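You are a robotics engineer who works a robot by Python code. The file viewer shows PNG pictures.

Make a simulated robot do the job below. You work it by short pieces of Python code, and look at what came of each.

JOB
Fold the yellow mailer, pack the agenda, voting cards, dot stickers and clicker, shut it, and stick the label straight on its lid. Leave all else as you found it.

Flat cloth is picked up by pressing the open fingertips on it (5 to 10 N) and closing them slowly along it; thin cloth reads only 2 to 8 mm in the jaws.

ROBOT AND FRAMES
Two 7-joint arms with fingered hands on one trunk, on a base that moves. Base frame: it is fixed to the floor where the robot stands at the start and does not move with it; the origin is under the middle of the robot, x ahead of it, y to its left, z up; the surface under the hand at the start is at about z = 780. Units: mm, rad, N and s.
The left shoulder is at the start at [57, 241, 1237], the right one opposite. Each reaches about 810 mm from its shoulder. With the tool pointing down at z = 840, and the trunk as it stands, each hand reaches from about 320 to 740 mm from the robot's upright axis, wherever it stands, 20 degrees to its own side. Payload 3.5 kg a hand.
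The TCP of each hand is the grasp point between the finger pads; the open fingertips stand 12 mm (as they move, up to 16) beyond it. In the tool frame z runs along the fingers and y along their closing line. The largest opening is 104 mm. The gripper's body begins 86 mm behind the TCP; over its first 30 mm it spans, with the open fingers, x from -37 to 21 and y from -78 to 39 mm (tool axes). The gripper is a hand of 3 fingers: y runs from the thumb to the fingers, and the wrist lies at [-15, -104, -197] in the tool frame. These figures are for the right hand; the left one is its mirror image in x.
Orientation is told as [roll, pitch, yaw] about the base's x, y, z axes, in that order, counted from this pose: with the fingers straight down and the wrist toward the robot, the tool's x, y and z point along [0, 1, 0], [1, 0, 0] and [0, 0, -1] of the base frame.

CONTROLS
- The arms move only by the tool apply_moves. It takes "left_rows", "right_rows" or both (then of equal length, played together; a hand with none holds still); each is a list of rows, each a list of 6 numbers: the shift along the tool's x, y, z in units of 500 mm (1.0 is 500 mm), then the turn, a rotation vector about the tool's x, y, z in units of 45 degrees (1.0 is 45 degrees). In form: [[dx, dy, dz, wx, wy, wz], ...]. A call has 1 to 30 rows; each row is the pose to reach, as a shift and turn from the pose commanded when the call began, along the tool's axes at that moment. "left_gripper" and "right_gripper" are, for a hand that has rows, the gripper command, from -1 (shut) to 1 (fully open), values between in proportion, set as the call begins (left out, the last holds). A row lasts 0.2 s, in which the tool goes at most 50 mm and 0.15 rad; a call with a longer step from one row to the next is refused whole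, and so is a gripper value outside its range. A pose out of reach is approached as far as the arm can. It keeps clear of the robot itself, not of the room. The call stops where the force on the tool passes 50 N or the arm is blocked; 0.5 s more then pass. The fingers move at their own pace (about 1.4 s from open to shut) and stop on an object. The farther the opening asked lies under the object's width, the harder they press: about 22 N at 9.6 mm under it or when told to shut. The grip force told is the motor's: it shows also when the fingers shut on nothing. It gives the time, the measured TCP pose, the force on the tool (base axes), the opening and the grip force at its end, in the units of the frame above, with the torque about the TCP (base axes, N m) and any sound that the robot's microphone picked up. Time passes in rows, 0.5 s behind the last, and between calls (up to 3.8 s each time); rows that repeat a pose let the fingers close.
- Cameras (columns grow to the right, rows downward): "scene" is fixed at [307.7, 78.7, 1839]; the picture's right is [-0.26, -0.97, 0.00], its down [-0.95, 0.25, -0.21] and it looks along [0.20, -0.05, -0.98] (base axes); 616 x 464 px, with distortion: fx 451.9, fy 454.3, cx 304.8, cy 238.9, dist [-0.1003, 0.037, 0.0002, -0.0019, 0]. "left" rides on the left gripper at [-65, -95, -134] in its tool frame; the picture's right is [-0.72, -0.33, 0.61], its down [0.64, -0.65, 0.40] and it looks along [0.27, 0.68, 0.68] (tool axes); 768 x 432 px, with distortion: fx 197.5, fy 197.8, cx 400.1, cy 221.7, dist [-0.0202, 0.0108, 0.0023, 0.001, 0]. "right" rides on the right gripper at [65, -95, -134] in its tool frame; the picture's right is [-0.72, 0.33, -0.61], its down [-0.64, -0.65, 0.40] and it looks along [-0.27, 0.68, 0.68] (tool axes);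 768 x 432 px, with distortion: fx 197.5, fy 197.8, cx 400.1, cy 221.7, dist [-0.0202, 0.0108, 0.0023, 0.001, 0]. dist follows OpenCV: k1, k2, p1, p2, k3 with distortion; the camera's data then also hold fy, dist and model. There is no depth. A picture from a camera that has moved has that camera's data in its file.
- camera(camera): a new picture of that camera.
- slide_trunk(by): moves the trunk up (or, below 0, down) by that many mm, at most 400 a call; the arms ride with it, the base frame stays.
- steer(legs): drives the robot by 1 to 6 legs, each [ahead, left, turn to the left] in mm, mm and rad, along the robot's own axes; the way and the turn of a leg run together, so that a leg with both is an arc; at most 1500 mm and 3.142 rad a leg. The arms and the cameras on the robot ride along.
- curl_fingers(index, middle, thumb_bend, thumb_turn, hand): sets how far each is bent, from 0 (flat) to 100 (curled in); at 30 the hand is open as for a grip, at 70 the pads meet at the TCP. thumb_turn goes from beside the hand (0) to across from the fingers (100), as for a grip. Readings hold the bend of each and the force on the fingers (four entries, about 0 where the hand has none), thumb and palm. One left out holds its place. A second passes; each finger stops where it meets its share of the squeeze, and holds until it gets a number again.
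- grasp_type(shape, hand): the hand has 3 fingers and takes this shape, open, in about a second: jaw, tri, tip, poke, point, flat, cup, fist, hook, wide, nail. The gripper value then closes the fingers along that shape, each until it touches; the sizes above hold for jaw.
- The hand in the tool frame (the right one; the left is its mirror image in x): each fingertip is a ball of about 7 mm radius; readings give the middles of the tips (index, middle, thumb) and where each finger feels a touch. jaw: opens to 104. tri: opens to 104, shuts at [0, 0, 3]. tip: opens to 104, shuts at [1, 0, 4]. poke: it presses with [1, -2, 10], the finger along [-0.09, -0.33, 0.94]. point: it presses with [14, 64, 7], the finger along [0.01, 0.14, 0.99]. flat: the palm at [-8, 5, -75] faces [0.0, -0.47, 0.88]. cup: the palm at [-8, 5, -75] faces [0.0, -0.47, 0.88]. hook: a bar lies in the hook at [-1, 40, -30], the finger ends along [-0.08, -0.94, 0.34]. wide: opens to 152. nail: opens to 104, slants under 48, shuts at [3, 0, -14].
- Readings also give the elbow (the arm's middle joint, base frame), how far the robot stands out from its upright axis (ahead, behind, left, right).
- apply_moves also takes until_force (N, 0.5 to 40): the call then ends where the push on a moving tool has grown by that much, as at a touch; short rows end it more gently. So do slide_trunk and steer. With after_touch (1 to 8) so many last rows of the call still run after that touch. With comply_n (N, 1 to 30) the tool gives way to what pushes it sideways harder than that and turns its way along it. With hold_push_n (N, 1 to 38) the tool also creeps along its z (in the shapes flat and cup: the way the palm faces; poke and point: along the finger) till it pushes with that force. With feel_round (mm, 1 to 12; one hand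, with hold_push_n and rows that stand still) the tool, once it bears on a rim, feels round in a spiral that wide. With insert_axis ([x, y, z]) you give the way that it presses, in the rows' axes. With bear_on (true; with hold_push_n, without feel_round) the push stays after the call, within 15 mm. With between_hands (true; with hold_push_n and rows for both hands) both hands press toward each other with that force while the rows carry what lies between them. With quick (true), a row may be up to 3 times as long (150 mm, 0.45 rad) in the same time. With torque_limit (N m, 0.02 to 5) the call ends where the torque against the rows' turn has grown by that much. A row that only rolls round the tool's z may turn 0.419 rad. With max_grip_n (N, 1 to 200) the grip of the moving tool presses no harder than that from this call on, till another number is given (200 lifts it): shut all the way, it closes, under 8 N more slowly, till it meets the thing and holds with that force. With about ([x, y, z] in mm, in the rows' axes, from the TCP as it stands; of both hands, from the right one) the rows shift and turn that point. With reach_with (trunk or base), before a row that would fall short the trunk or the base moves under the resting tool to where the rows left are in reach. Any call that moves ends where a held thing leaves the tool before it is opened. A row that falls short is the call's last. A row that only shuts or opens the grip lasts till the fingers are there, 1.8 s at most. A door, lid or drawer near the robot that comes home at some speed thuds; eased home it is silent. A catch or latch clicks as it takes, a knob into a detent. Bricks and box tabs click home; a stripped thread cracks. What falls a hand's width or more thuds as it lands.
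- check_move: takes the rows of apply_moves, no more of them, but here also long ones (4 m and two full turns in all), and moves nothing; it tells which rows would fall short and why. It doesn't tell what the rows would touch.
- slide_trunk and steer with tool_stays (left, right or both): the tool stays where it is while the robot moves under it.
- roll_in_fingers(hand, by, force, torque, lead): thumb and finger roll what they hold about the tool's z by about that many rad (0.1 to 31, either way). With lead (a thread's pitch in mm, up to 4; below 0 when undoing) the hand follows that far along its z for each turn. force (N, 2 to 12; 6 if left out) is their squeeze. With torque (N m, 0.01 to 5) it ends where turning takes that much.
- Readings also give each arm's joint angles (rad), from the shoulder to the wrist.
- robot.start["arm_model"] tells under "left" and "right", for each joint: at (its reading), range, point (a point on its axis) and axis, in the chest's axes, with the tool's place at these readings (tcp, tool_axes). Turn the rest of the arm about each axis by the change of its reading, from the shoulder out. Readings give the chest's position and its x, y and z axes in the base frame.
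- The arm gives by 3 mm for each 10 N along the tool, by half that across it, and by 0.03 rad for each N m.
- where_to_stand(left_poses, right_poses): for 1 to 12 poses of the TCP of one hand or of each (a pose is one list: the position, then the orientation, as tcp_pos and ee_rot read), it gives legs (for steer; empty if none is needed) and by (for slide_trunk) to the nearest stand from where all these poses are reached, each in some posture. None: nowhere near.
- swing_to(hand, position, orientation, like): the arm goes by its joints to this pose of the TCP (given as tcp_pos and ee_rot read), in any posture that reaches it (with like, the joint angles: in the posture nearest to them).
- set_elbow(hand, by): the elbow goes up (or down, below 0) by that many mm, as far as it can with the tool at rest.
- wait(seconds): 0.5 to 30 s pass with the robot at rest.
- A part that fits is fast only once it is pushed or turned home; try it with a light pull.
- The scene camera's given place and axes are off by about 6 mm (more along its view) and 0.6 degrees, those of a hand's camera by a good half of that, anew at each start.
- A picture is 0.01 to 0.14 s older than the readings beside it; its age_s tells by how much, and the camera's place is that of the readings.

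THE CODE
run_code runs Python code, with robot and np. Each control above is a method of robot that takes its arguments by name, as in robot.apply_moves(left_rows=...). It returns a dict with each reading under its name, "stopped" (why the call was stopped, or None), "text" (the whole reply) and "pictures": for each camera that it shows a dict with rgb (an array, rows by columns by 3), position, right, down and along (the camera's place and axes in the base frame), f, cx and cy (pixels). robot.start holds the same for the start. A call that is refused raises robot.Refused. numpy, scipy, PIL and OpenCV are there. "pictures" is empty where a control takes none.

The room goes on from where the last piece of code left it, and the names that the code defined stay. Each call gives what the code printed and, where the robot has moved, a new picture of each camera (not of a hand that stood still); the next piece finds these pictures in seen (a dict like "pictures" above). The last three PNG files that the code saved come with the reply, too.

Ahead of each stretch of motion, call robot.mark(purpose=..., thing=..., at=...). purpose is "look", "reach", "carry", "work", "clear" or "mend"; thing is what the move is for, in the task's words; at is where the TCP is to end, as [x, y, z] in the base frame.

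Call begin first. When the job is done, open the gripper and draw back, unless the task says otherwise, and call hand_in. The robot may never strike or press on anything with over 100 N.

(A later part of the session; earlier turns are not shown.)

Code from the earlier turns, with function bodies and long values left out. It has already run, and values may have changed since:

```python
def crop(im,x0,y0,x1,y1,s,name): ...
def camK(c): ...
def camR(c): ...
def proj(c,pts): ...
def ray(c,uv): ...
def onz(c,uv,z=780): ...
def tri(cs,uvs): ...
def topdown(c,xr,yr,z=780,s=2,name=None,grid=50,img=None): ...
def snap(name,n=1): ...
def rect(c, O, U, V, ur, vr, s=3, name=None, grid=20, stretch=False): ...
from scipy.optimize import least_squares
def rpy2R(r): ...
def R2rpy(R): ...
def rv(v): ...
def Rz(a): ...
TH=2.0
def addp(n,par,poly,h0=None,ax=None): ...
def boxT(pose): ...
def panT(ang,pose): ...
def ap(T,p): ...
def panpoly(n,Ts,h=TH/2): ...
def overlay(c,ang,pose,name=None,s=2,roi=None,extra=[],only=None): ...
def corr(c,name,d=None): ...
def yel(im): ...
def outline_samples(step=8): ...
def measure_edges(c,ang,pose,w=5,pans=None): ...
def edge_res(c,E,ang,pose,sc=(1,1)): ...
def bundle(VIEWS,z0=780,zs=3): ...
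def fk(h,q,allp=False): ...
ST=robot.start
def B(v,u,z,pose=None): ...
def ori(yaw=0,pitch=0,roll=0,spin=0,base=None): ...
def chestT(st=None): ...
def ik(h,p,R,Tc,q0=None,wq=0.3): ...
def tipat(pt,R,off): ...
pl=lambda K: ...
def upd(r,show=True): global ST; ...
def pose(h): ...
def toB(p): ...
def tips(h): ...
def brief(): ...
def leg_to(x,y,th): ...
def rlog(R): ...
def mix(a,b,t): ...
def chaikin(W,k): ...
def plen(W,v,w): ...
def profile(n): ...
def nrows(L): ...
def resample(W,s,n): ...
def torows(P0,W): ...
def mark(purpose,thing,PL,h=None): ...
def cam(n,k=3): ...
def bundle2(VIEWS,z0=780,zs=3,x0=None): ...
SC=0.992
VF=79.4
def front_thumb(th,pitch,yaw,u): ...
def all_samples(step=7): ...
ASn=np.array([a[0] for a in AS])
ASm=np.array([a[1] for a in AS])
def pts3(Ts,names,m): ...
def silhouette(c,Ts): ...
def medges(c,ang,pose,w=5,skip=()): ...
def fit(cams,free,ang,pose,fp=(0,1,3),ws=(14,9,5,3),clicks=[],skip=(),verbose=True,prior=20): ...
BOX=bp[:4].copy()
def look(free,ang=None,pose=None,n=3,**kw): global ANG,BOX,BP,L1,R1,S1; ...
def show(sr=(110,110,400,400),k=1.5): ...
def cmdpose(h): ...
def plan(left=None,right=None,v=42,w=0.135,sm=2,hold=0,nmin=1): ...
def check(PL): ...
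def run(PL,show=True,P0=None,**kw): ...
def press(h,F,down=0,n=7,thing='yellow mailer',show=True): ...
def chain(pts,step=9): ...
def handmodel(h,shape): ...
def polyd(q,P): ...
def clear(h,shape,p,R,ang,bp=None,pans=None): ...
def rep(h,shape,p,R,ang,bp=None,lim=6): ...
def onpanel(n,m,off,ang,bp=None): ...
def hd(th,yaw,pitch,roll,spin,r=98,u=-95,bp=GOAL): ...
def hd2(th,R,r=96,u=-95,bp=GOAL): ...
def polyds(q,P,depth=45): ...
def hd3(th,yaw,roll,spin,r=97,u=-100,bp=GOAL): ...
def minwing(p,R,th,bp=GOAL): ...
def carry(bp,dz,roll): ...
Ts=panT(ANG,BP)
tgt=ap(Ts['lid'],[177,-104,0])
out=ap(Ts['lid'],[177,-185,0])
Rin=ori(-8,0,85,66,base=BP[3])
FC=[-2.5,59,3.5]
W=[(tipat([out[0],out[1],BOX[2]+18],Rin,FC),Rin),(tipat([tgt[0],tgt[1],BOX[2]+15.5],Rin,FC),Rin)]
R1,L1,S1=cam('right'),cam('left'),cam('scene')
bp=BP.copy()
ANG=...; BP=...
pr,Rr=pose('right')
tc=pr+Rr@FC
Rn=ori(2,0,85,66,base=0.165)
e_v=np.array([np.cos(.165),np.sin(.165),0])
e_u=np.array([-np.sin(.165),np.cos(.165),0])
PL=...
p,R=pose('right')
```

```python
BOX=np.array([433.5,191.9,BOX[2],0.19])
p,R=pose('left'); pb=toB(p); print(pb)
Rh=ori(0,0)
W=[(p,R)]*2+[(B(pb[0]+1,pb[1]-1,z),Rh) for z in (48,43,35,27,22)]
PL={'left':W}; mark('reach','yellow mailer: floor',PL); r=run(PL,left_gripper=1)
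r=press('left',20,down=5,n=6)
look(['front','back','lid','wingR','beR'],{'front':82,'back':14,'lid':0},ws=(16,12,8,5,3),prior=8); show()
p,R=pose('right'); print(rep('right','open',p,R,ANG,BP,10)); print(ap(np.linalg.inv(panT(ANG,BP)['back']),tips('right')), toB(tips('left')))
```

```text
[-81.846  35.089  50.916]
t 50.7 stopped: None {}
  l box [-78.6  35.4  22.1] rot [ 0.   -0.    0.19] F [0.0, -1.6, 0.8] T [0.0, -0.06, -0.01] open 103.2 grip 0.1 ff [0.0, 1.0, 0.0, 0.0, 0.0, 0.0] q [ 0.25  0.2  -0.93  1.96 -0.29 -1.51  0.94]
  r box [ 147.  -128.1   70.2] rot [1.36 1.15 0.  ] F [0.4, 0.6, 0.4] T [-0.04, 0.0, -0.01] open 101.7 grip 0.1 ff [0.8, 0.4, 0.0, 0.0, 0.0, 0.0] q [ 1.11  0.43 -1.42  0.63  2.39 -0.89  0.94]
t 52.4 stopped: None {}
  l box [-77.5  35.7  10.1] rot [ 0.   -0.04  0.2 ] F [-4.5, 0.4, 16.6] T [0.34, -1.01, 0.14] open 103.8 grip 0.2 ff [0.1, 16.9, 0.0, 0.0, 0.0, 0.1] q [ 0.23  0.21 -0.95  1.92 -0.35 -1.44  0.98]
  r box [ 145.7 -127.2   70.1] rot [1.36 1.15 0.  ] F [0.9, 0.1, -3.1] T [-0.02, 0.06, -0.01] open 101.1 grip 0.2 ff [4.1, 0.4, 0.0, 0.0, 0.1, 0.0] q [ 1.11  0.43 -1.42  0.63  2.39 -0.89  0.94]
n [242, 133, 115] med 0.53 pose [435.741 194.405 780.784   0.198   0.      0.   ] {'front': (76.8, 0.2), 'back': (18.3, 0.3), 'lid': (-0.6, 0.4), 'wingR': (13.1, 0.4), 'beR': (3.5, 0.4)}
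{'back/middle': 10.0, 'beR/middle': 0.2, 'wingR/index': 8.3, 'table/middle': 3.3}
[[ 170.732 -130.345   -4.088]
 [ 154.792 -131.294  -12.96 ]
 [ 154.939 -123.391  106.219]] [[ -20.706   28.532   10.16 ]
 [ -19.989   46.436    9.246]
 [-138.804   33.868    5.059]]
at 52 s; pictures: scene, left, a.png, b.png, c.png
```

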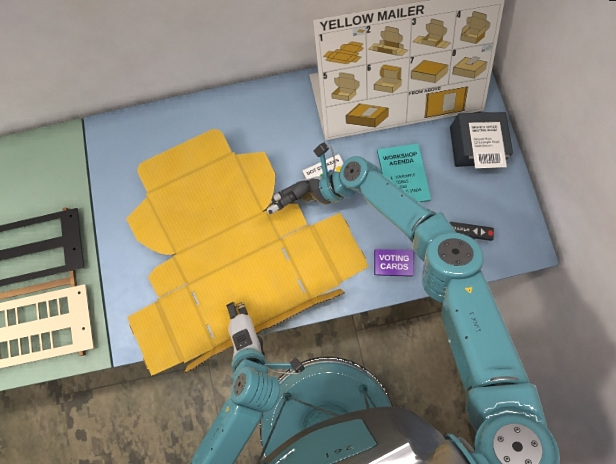

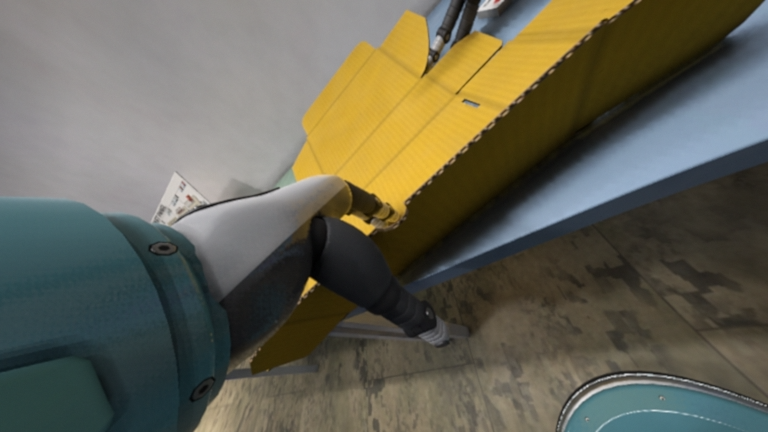

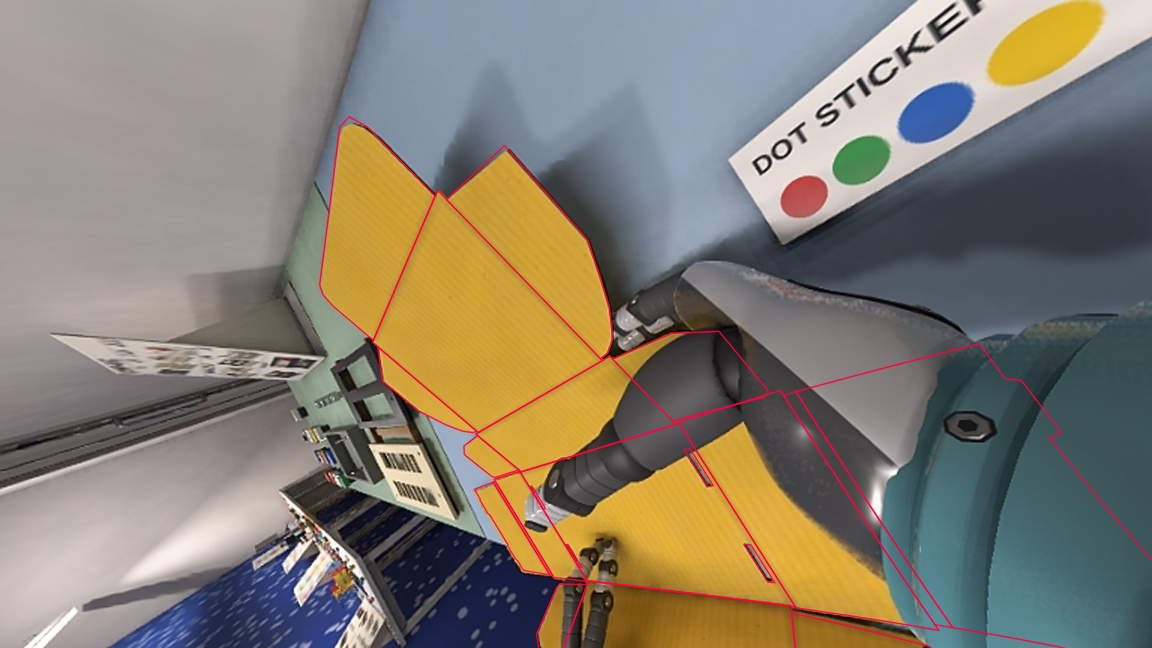

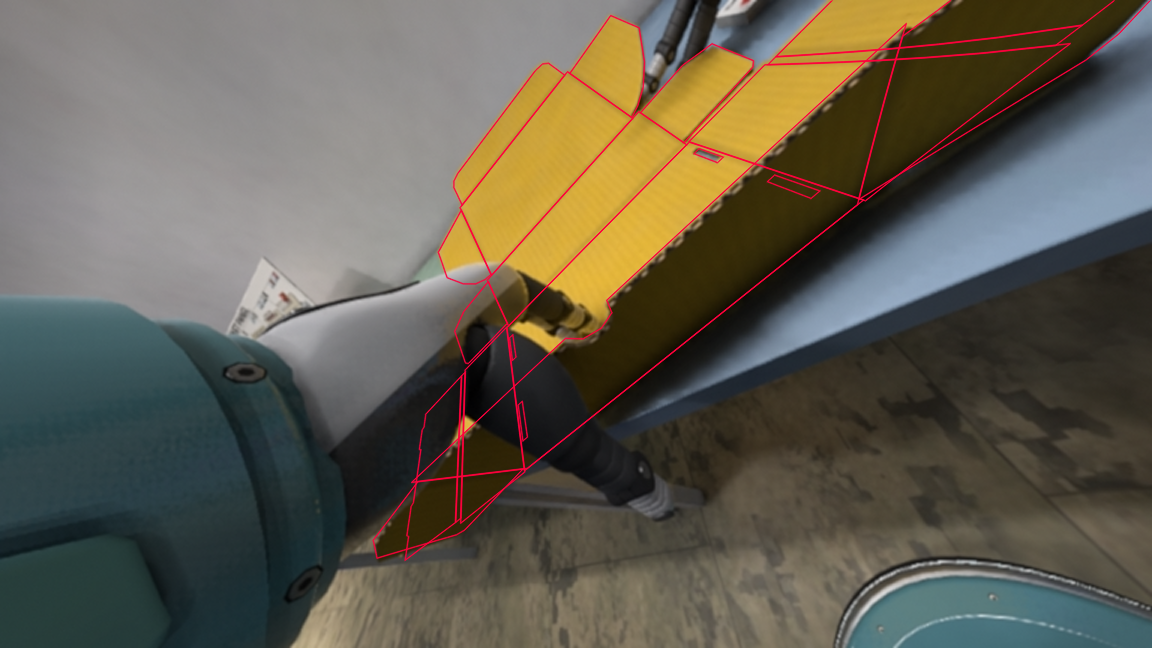

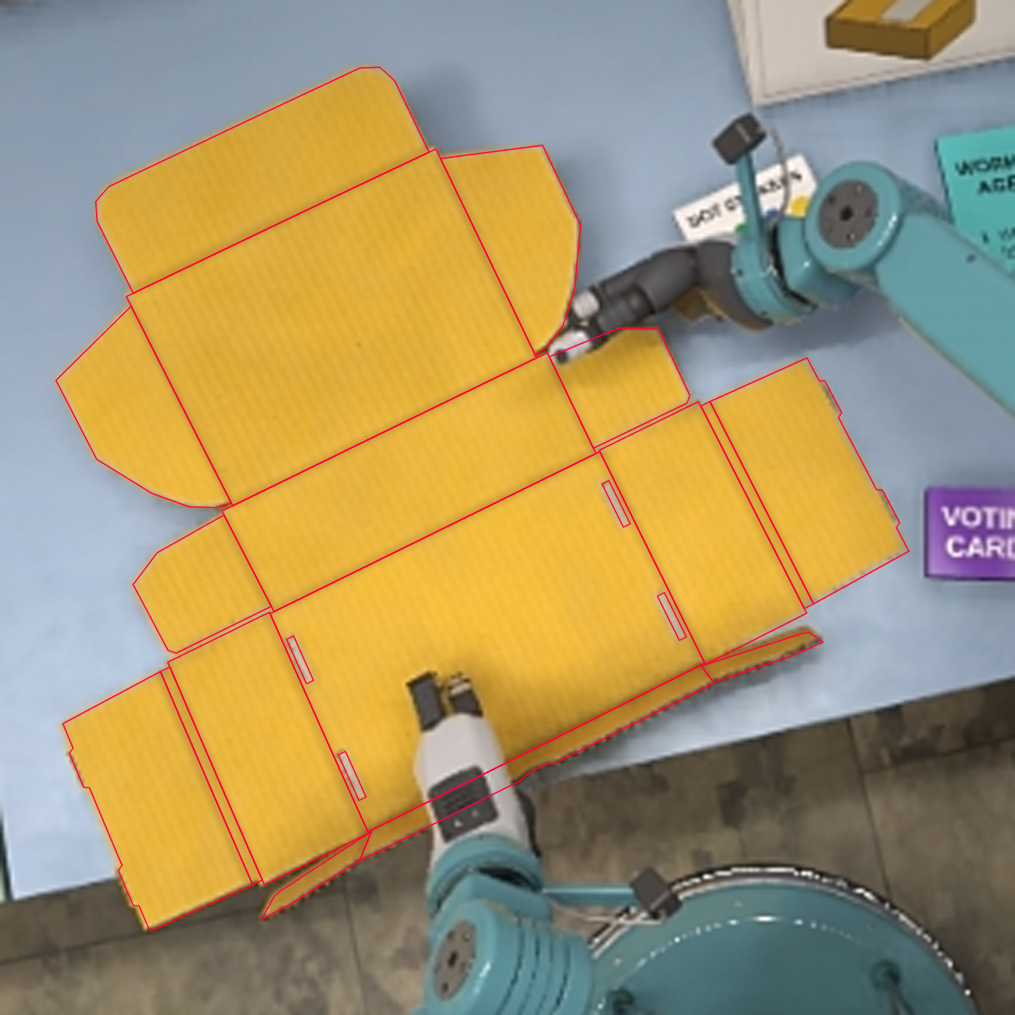

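```python
TAB=np.array([(18,0,85,66,84,-131),(30,2,86,60,91,-122),(45,6,86,51,98,-113),(70,12,82,36,101,-109),(90,16,78,24,101,-109),(115,26,70,16,101,-109),(138,40,62,12,101,-107)],float)
def backpose(th):
    yaw,roll,spin,r_,u=[np.interp(th,TAB[:,0],TAB[:,i]) for i in range(1,6)]
    return hd3(th,yaw,roll,spin,r_,u,BOX)
q=np.array(ST['right_joint angles']); Tc=chestT()
for th in (24,30,45,58,70,90,102,115,127,138):
    p,R=backpose(th); q,e,el,w=ik('right',p,R,Tc,q); a=minwing(p,R,th,BOX)
    print(th,round(e,1),q.round(2),'wing',a,toB(w).round(),rep('right','open',p,R,{**ANG,'back':th,'wingR':a,'beR':0,'lid':0},BOX,7))
p,R=pose('left')
for th in (128,132,136): print(th,rep('left','open',p,R,{**ANG,'back':th,'lid':3},BOX,12))
print(check(plan(right=[backpose(th) for th in np.arange(24,139,6)],v=18,sm=1)))
```

```text
24 0.0 [ 0.93  0.42 -0.89  0.75  1.87 -0.99  1.05] wing 4 [  81. -317.  184.] {'back/middle': 3.6, 'beR/middle': 0.4, 'wingR/index': -2.7, 'wingR/middle': 2.0}
30 0.0 [ 0.86  0.39 -0.69  0.83  1.7  -1.04  1.05] wing 8 [  76. -316.  189.] {'back/middle': 2.9, 'lid/index': 4.7, 'lid/middle': 4.8, 'beR/middle': 4.3, 'wingR/index': -2.7, 'wingR/middle': 1.3}
45 0.0 [ 0.77  0.41 -0.58  0.98  1.65 -1.05  0.95] wing 10 [  63. -316.  197.] {'lid/index': 1.7, 'lid/middle': 0.1, 'wingR/index': -3.3, 'wingR/middle': 0.1}
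58 0.0 [ 0.69  0.45 -0.52  1.14  1.62 -1.04  0.87] wing 8 [  44. -318.  204.] {'lid/index': 3.1, 'lid/middle': -0.0, 'wingR/index': -2.8, 'wingR/middle': 0.0}
70 0.0 [ 0.61  0.48 -0.47  1.26  1.62 -1.04  0.75] wing 4 [  26. -321.  206.] {'lid/index': 4.3, 'lid/middle': -0.0, 'wingR/index': -2.6, 'wingR/middle': 0.2, 'wingR/palm': 2.6}
90 0.0 [ 0.47  0.5  -0.39  1.4   1.65 -1.04  0.51] wing 0 [  -7. -329.  198.] {'lid/index': 6.0, 'lid/middle': 0.0, 'wingR/index': 4.5, 'wingR/middle': 0.1, 'wingR/palm': 2.1}
102 0.0 [ 0.45  0.53 -0.39  1.43  1.67 -1.08  0.39] wing 0 [ -13. -334.  200.] {'lid/middle': 0.0, 'wingR/middle': 0.0}
115 0.0 [ 0.44  0.56 -0.4   1.44  1.7  -1.13  0.24] wing 0 [ -19. -339.  197.] {'lid/middle': 0.0, 'wingR/middle': 0.0, 'wingR/thumb': 6.3}
127 0.0 [ 0.49  0.59 -0.47  1.4   1.74 -1.19  0.09] wing 0 [ -12. -341.  196.] {'lid/middle': 0.0, 'wingR/middle': 0.0, 'wingR/thumb': -0.6}
138 0.0 [ 0.54  0.6  -0.55  1.35  1.78 -1.24 -0.05] wing 0 [  -4. -340.  192.] {'lid/middle': -0.0, 'wingR/middle': 0.1, 'wingR/thumb': -3.1}
128 {'floor/index': 0.8, 'floor/middle': -0.2, 'front/thumb': 0.1, 'table/index': 2.8, 'table/middle': 1.8, 'table/thumb': -2.0}
132 {'floor/index': 0.8, 'floor/middle': -0.2, 'front/thumb': 0.1, 'table/index': 2.8, 'table/middle': 1.8, 'table/thumb': -2.0}
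136 {'floor/index': 0.8, 'floor/middle': -0.2, 'front/thumb': 0.1, 'lid/middle': 9.2, 'lid/palm': 11.6, 'tuck/wrist': -2.2, 'table/index': 2.8, 'table/middle': 1.8, 'table/thumb': -2.0}
14 rows; every row is in reach
at 52 s; pictures: scene
```

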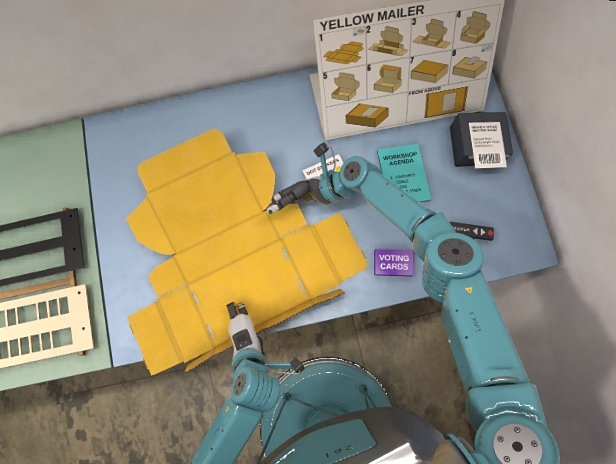

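```python
PL=plan(right=[backpose(th) for th in np.arange(24,91,6)],v=16,sm=1); print(len(PL['right']))
mark('work','yellow mailer: back wall',PL); r=run(PL)
look(['front','back','lid','wingR'],{'back':88,'lid':2,'wingR':8,'beR':0},ws=(16,12,8,5,3),prior=8); show()
p,R=pose('right'); print(rep('right','open',p,R,ANG,BP,10)); print(ap(np.linalg.inv(panT(ANG,BP)['back']),tips('right')), toB(tips('left')))
```

```text
11
t 55.2 stopped: None {}
  l box [-76.5  34.6   8.3] rot [ 0.   -0.06  0.2 ] F [-0.6, 5.0, 20.5] T [0.47, -1.29, 0.31] open 103.8 grip 0.0 ff [0.0, 20.7, 0.0, 0.0, 0.0, 0.1] q [ 0.23  0.21 -0.95  1.92 -0.36 -1.43  0.99]
  r box [  38.9 -122.4  130.7] rot [1.34 0.4  0.38] F [1.5, 0.5, -0.4] T [-0.01, -0.03, -0.01] open 101.3 grip 0.0 ff [1.0, 0.7, 0.0, 0.1, 0.0, 0.0] q [ 0.85  0.81 -1.17  1.4   2.35 -0.62  0.26]
n [111, 109, 58] med 0.39 pose [441.659 199.265 780.784   0.249   0.      0.   ] {'front': (76.5, 0.2), 'back': (96.0, 0.4), 'lid': (3.3, 0.5), 'wingR': (1.3, 0.5)}
{'lid/index': 7.4, 'lid/middle': 1.8, 'wingR/index': 7.1, 'wingR/middle': -1.4}
[[ 193.176 -114.963   -3.615]
 [ 175.007 -118.808   -5.153]
 [ 242.697 -132.773   93.287]] [[ -22.76    26.841    9.36 ]
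 [ -20.18    43.048    8.339]
 [-141.073   37.64     2.015]]
at 55 s; pictures: scene, right, left, a.png, b.png, c.png
```

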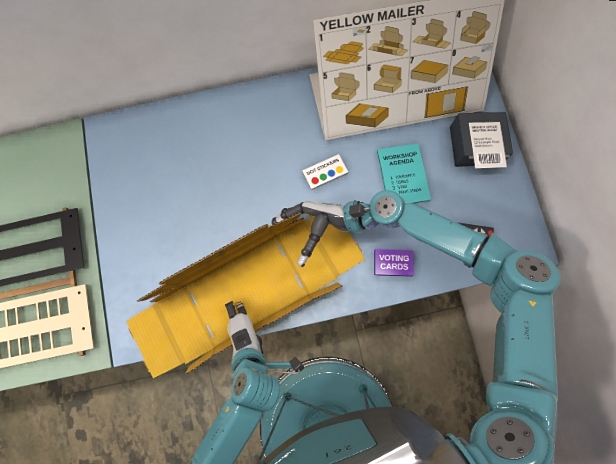

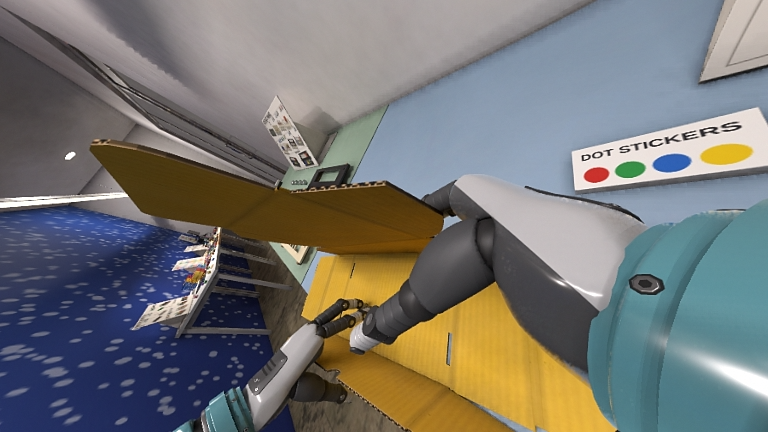

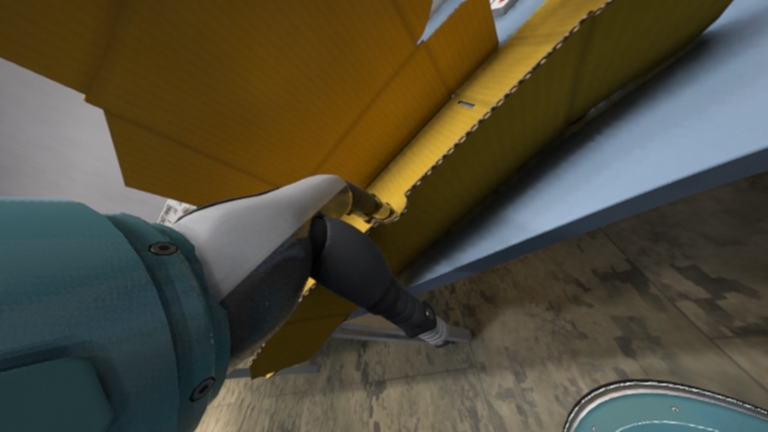

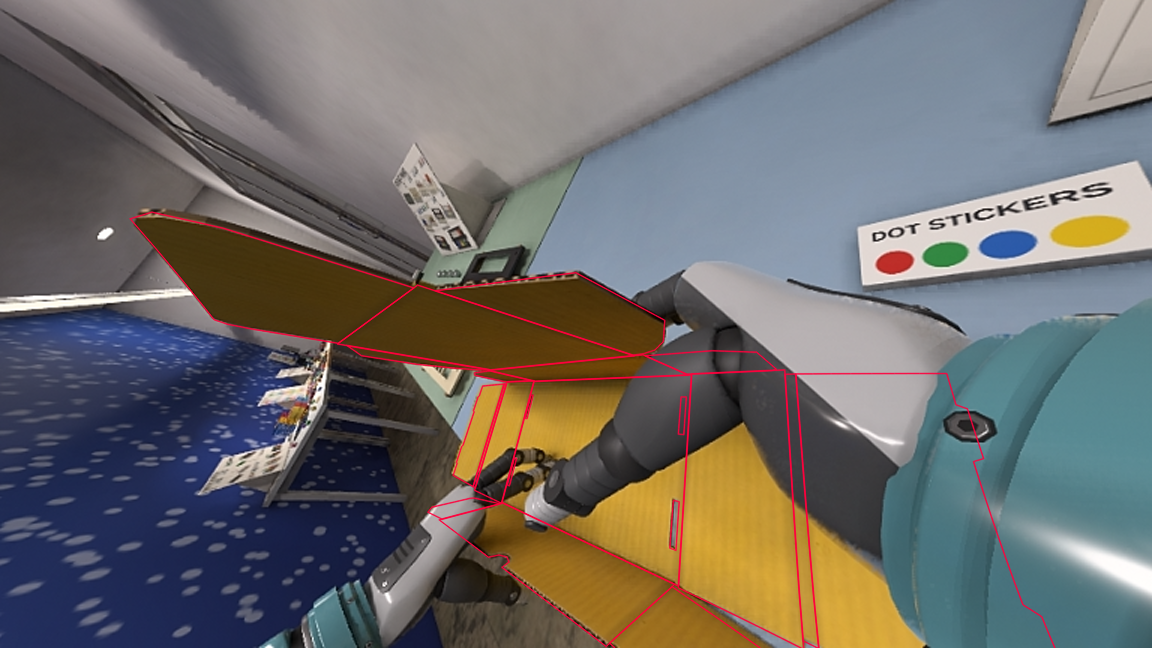

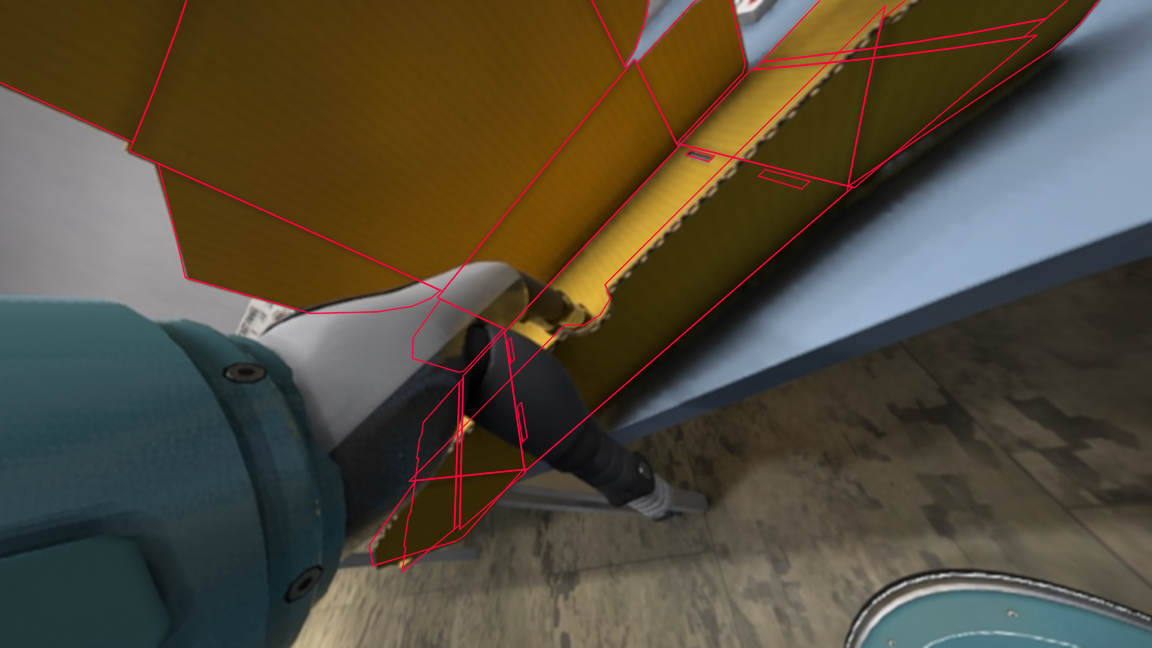

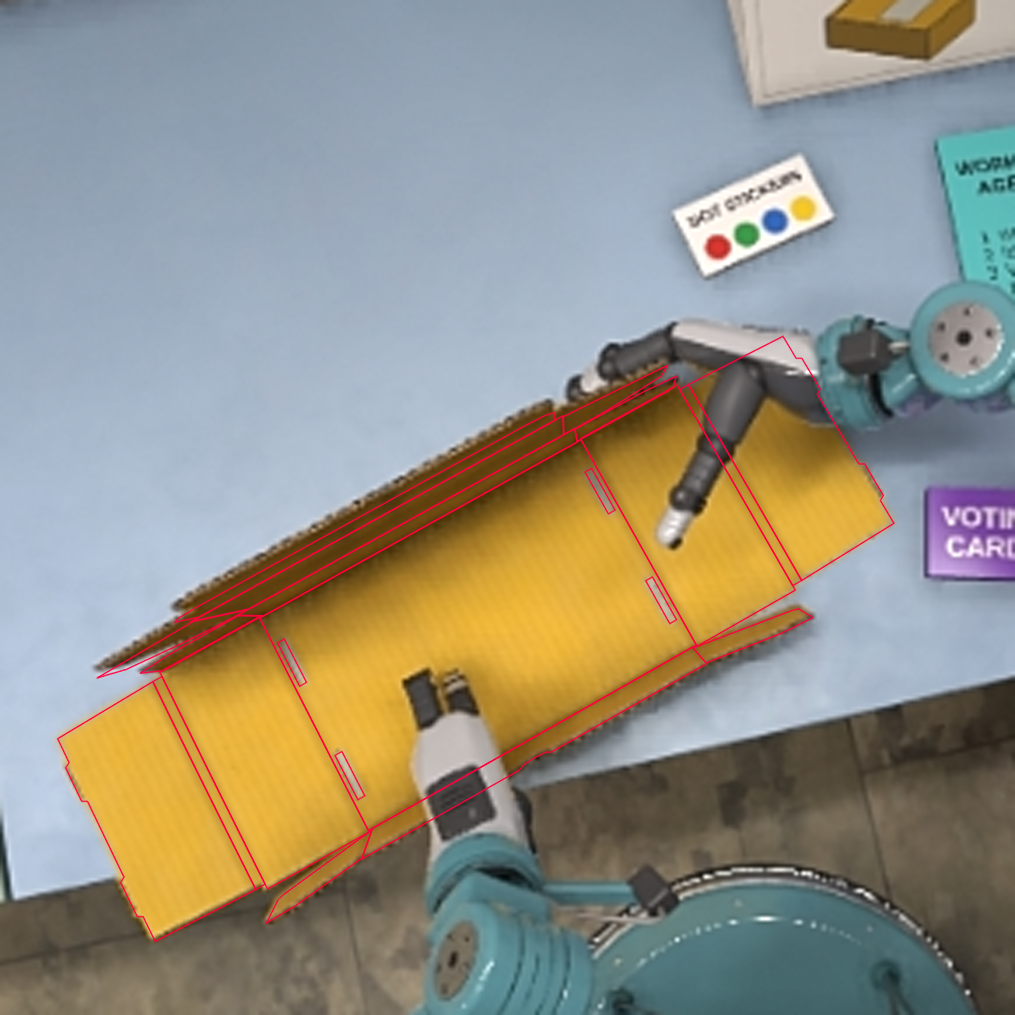

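```python
TAB=np.array([(96,13,78,24,104,-116),(115,26,70,15,103,-115),(139,42,62,9,102,-113)],float)
for th in (115,127,139):
    p,R=backpose(th); print(th,rep('right','open',p,R,{**ANG,'back':th,'wingR':3,'lid':2},BOX,7))
p,R=pose('left'); print(rep('left','open',p,R,{**ANG,'back':137,'lid':3},BOX,12))
PL=plan(right=[backpose(th) for th in np.arange(103,140,6)],v=14,sm=1); print(check(PL))
mark('work','yellow mailer: back wall',PL); r=run(PL)
look(['front','back','lid','wingR','tuck'],{'back':136,'lid':2},ws=(16,12,8,5,3),prior=8); show()
```

```text
115 {'lid/middle': 2.6, 'wingR/middle': 1.0}
127 {'lid/middle': 2.2, 'wingR/middle': 1.0, 'wingR/thumb': 4.2}
139 {'lid/middle': 1.8, 'wingR/middle': 0.9, 'wingR/thumb': 4.9}
{'floor/index': -0.0, 'floor/middle': -1.0, 'front/thumb': 1.2, 'front/palm': 11.3, 'lid/middle': 9.1, 'lid/palm': 11.4, 'tuck/wrist': -2.3, 'table/index': 2.0, 'table/middle': 1.0, 'table/thumb': -4.8}
8 rows; every row is in reach
t 57.3 stopped: None {}
  l box [-80.9  34.6  10.3] rot [ 0.   -0.06  0.2 ] F [1.8, 3.4, 19.6] T [0.48, -1.22, 0.2] open 103.8 grip 0.0 ff [0.1, 20.2, 0.0, 0.0, 0.0, 0.0] q [ 0.23  0.21 -0.95  1.92 -0.36 -1.42  0.99]
  r box [ -33.2 -150.5   88.9] rot [1.08 0.13 0.9 ] F [3.4, 0.4, 2.4] T [0.11, -0.14, -0.13] open 103.9 grip 0.1 ff [0.0, 3.4, 0.0, 0.1, 0.0, 0.0] q [ 0.88  0.69 -1.12  1.12  2.27 -1.14 -0.38]
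n [203, 147, 37] med 0.33 pose [440.436 199.887 780.784   0.244   0.      0.   ] {'front': (76.1, 0.3), 'back': (135.0, 0.5), 'lid': (4.0, 0.9), 'wingR': (119.4, 0.7), 'tuck': (-0.4, 1.3)}
at 57 s; pictures: scene, right, a.png, b.png, c.png
```

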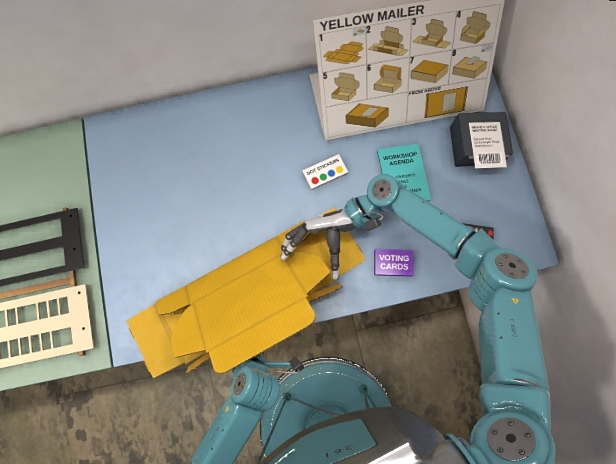

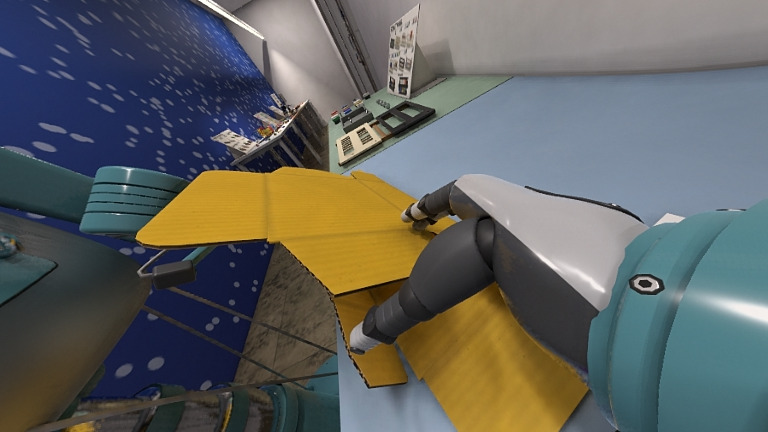

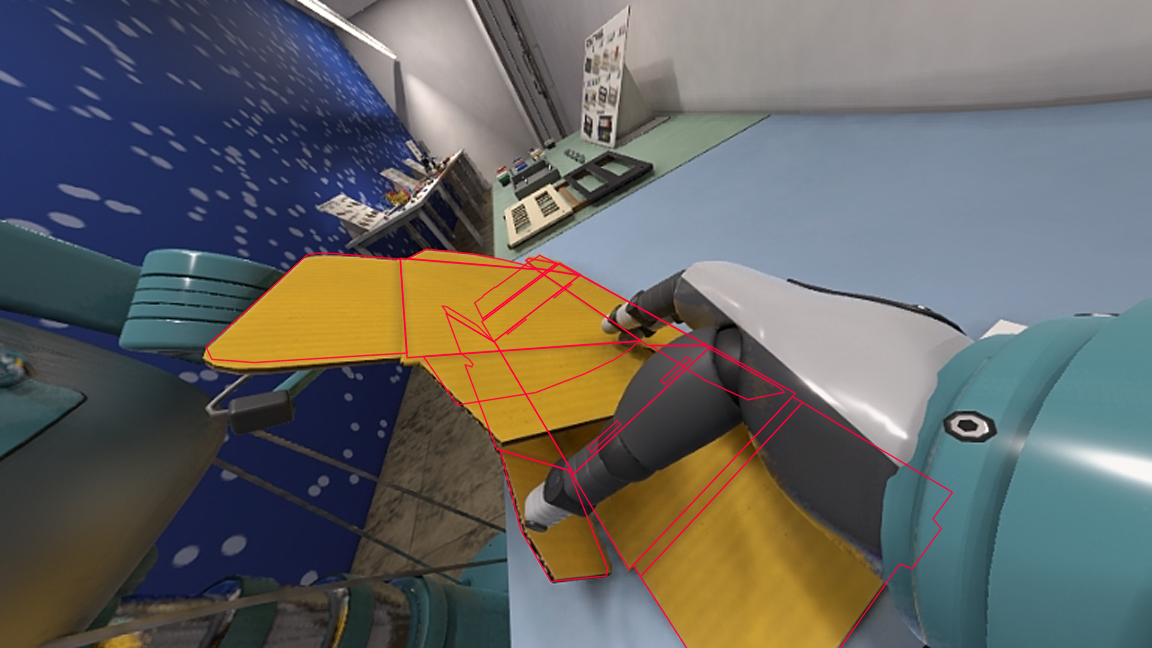

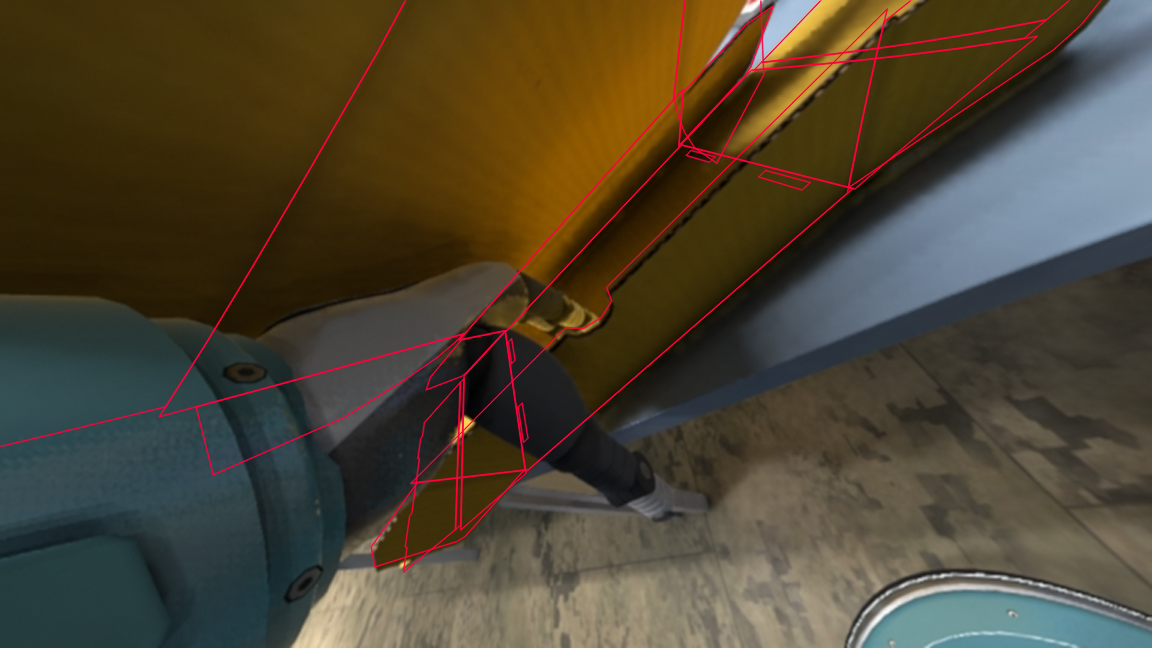

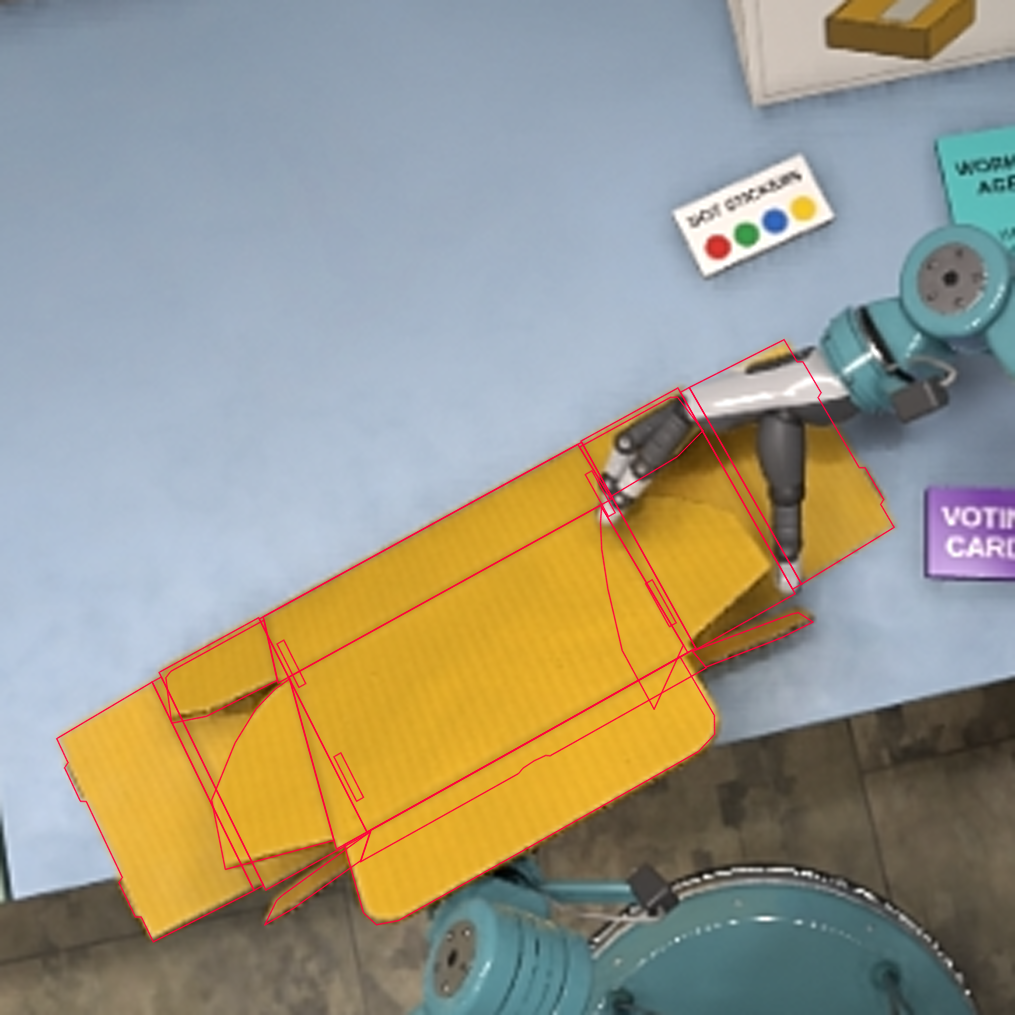

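```python
ANG.update(wingR=0,tuck=0,lid=1,beR=0)
_fit_src=None
def fit(cams,free,ang,pose,fp=(0,1,3),ws=(14,9,5,3),clicks=[],skip=(),verbose=True,prior=20,lim=25):
    ang=dict(ang); pose=np.r_[pose,np.zeros(6-len(pose))].astype(float); fp=list(fp)
    a0=np.array([ang.get(n,0) for n in free],float); p0=pose[fp].copy(); ps=np.array([30,30,30,.3,.3,.3])[fp]
    lo=np.r_[p0-ps*1.5,a0-lim]; hi=np.r_[p0+ps*1.5,a0+lim]
    for w in ws:
        E=[medges(c,ang,pose,w,skip) for c in cams]
        def un(x):
            p=pose.copy(); p[fp]=x[:len(fp)]; return {**ang,**dict(zip(free,x[len(fp):]))},p
        def f(x):
            a,p=un(x); Ts=panT(a,p); r=[(x[len(fp):]-a0)/prior,(x[:len(fp)]-p0)/ps]
            for c,e in zip(cams,E):
                if len(e):
                    i=e[:,0].astype(int); P=pts3(Ts,ASn[i],ASm[i]); wt=np.clip(np.linalg.norm(P-c['position'],axis=1)/c['f'],0.3,1.5)
                    r.append(np.einsum('ij,ij->i',proj(c,P)-e[:,1:3],e[:,3:5])*wt)
            for c,n,m,px in clicks:
                m=np.array(m,float)*SC
                if m.ndim==1: r.append(3*(proj(c,ap(Ts[n],[*m,TH/2]))[0]-px))
                else:
                    q=ap(Ts[n],np.c_[m,[TH/2]*2])-c['position']; nn=np.cross(q[0],q[1]); r.append([3*c['f']*ray(c,[px])[0]@nn/np.linalg.norm(nn)])
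            return np.nan_to_num(np.concatenate(r))
        s=least_squares(f,np.clip(np.r_[pose[fp],[ang.get(n,0) for n in free]],lo+1e-6,hi-1e-6),bounds=(lo,hi),loss='cauchy',f_scale=max(1,w/3),x_scale=np.r_[ps/30,np.ones(len(free))],max_nfev=25)
        ang,pose=un(s.x)
    if verbose:
        sd=np.sqrt(np.diag(np.linalg.pinv(s.jac.T@s.jac)))
        print('n',[len(e) for e in E],'med',round(float(np.median(np.abs(s.fun))),2),'pose',pose.round(3),{n:(round(float(ang[n]),1),round(float(sd[len(fp)+i]),1)) for i,n in enumerate(free)})
    return ang,pose
def fo(h): return [np.array([6,59,3.])*[1 if h=='right' else -1,1,1],np.array([-11,59,4.])*[1 if h=='right' else -1,1,1]]
def touch(h,n,m,ang,R,gap=0,offs=None):
    Ts=panT(ang,BOX); nn=Ts[n][:3,2]; offs=fo(h) if offs is None else offs; c=np.mean(offs,0); dn=max((R@(o-c))@nn for o in offs)
    return tipat(ap(Ts[n],[m[0],m[1],TH/2-8-dn-gap]),R,c),R
def scan(h,W,angs,shape='open',lim=5,step=1):
    for i in range(0,len(W),step):
        a=angs[i] if isinstance(angs,list) else angs; d=rep(h,shape,*W[i],a,BOX,lim)
        if d: print('  ',i,d)
TAB=np.array([(60,14,78,36,103,-122),(96,15,76,24,104,-116),(115,26,70,15,103,-115),(139,42,62,9,102,-113)],float)
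A={**ANG,'back':66}
Re=ori(25,0,52,18)
W=[backpose(th) for th in (125,110,95,80,66)]+[touch('right','back',(VF+92,-168),A,ori(20,0,64,26),10),touch('right','back',(VF+50,-176),A,Re,14)]
PL=plan(right=W,v=26,sm=1); print(check(PL)); scan('right',PL['right'][6:],A)
```

```text
13 rows; every row is in reach
   0 {'lid/index': 1.7, 'wingR/index': -2.9, 'wingR/middle': -2.5}
   1 {'wingR/index': -3.3, 'wingR/middle': 1.4}
at 57 s; pictures: scene
```

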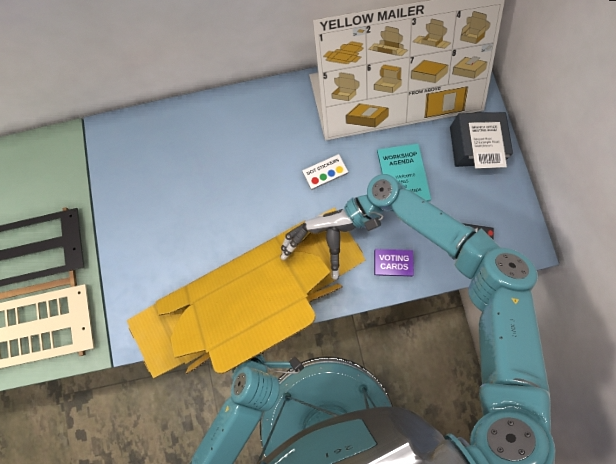

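```python
mark('reach','yellow mailer: right back ear',PL); r=run(PL)
look(['front','back','lid','beR','beL'],{'back':68},ws=(16,12,8,5,3),prior=8); show()
```

```text
t 60.6 stopped: None {}
  l box [-80.1  33.   10.4] rot [ 0.   -0.06  0.2 ] F [2.9, 4.1, 19.8] T [0.48, -1.22, 0.14] open 103.8 grip 0.2 ff [0.0, 20.2, 0.1, 0.1, 0.0, 0.0] q [ 0.23  0.21 -0.95  1.92 -0.36 -1.42  0.99]
  r box [  68.8 -188.9   54.3] rot [0.89 0.24 0.49] F [0.6, -0.5, 0.6] T [0.01, -0.01, -0.03] open 103.9 grip 0.0 ff [0.4, 0.0, 0.1, 0.0, 0.1, 0.0] q [ 1.    0.62 -1.23  0.91  2.17 -0.87 -0.17]
n [211, 108, 85] med 0.56 pose [440.288 198.225 780.784   0.243   0.      0.   ] {'front': (77.0, 0.3), 'back': (56.3, 0.4), 'lid': (1.7, 0.5), 'beR': (2.4, 0.5), 'beL': (-0.6, 0.4)}
at 61 s; pictures: scene, right, a.png, b.png, c.png
```

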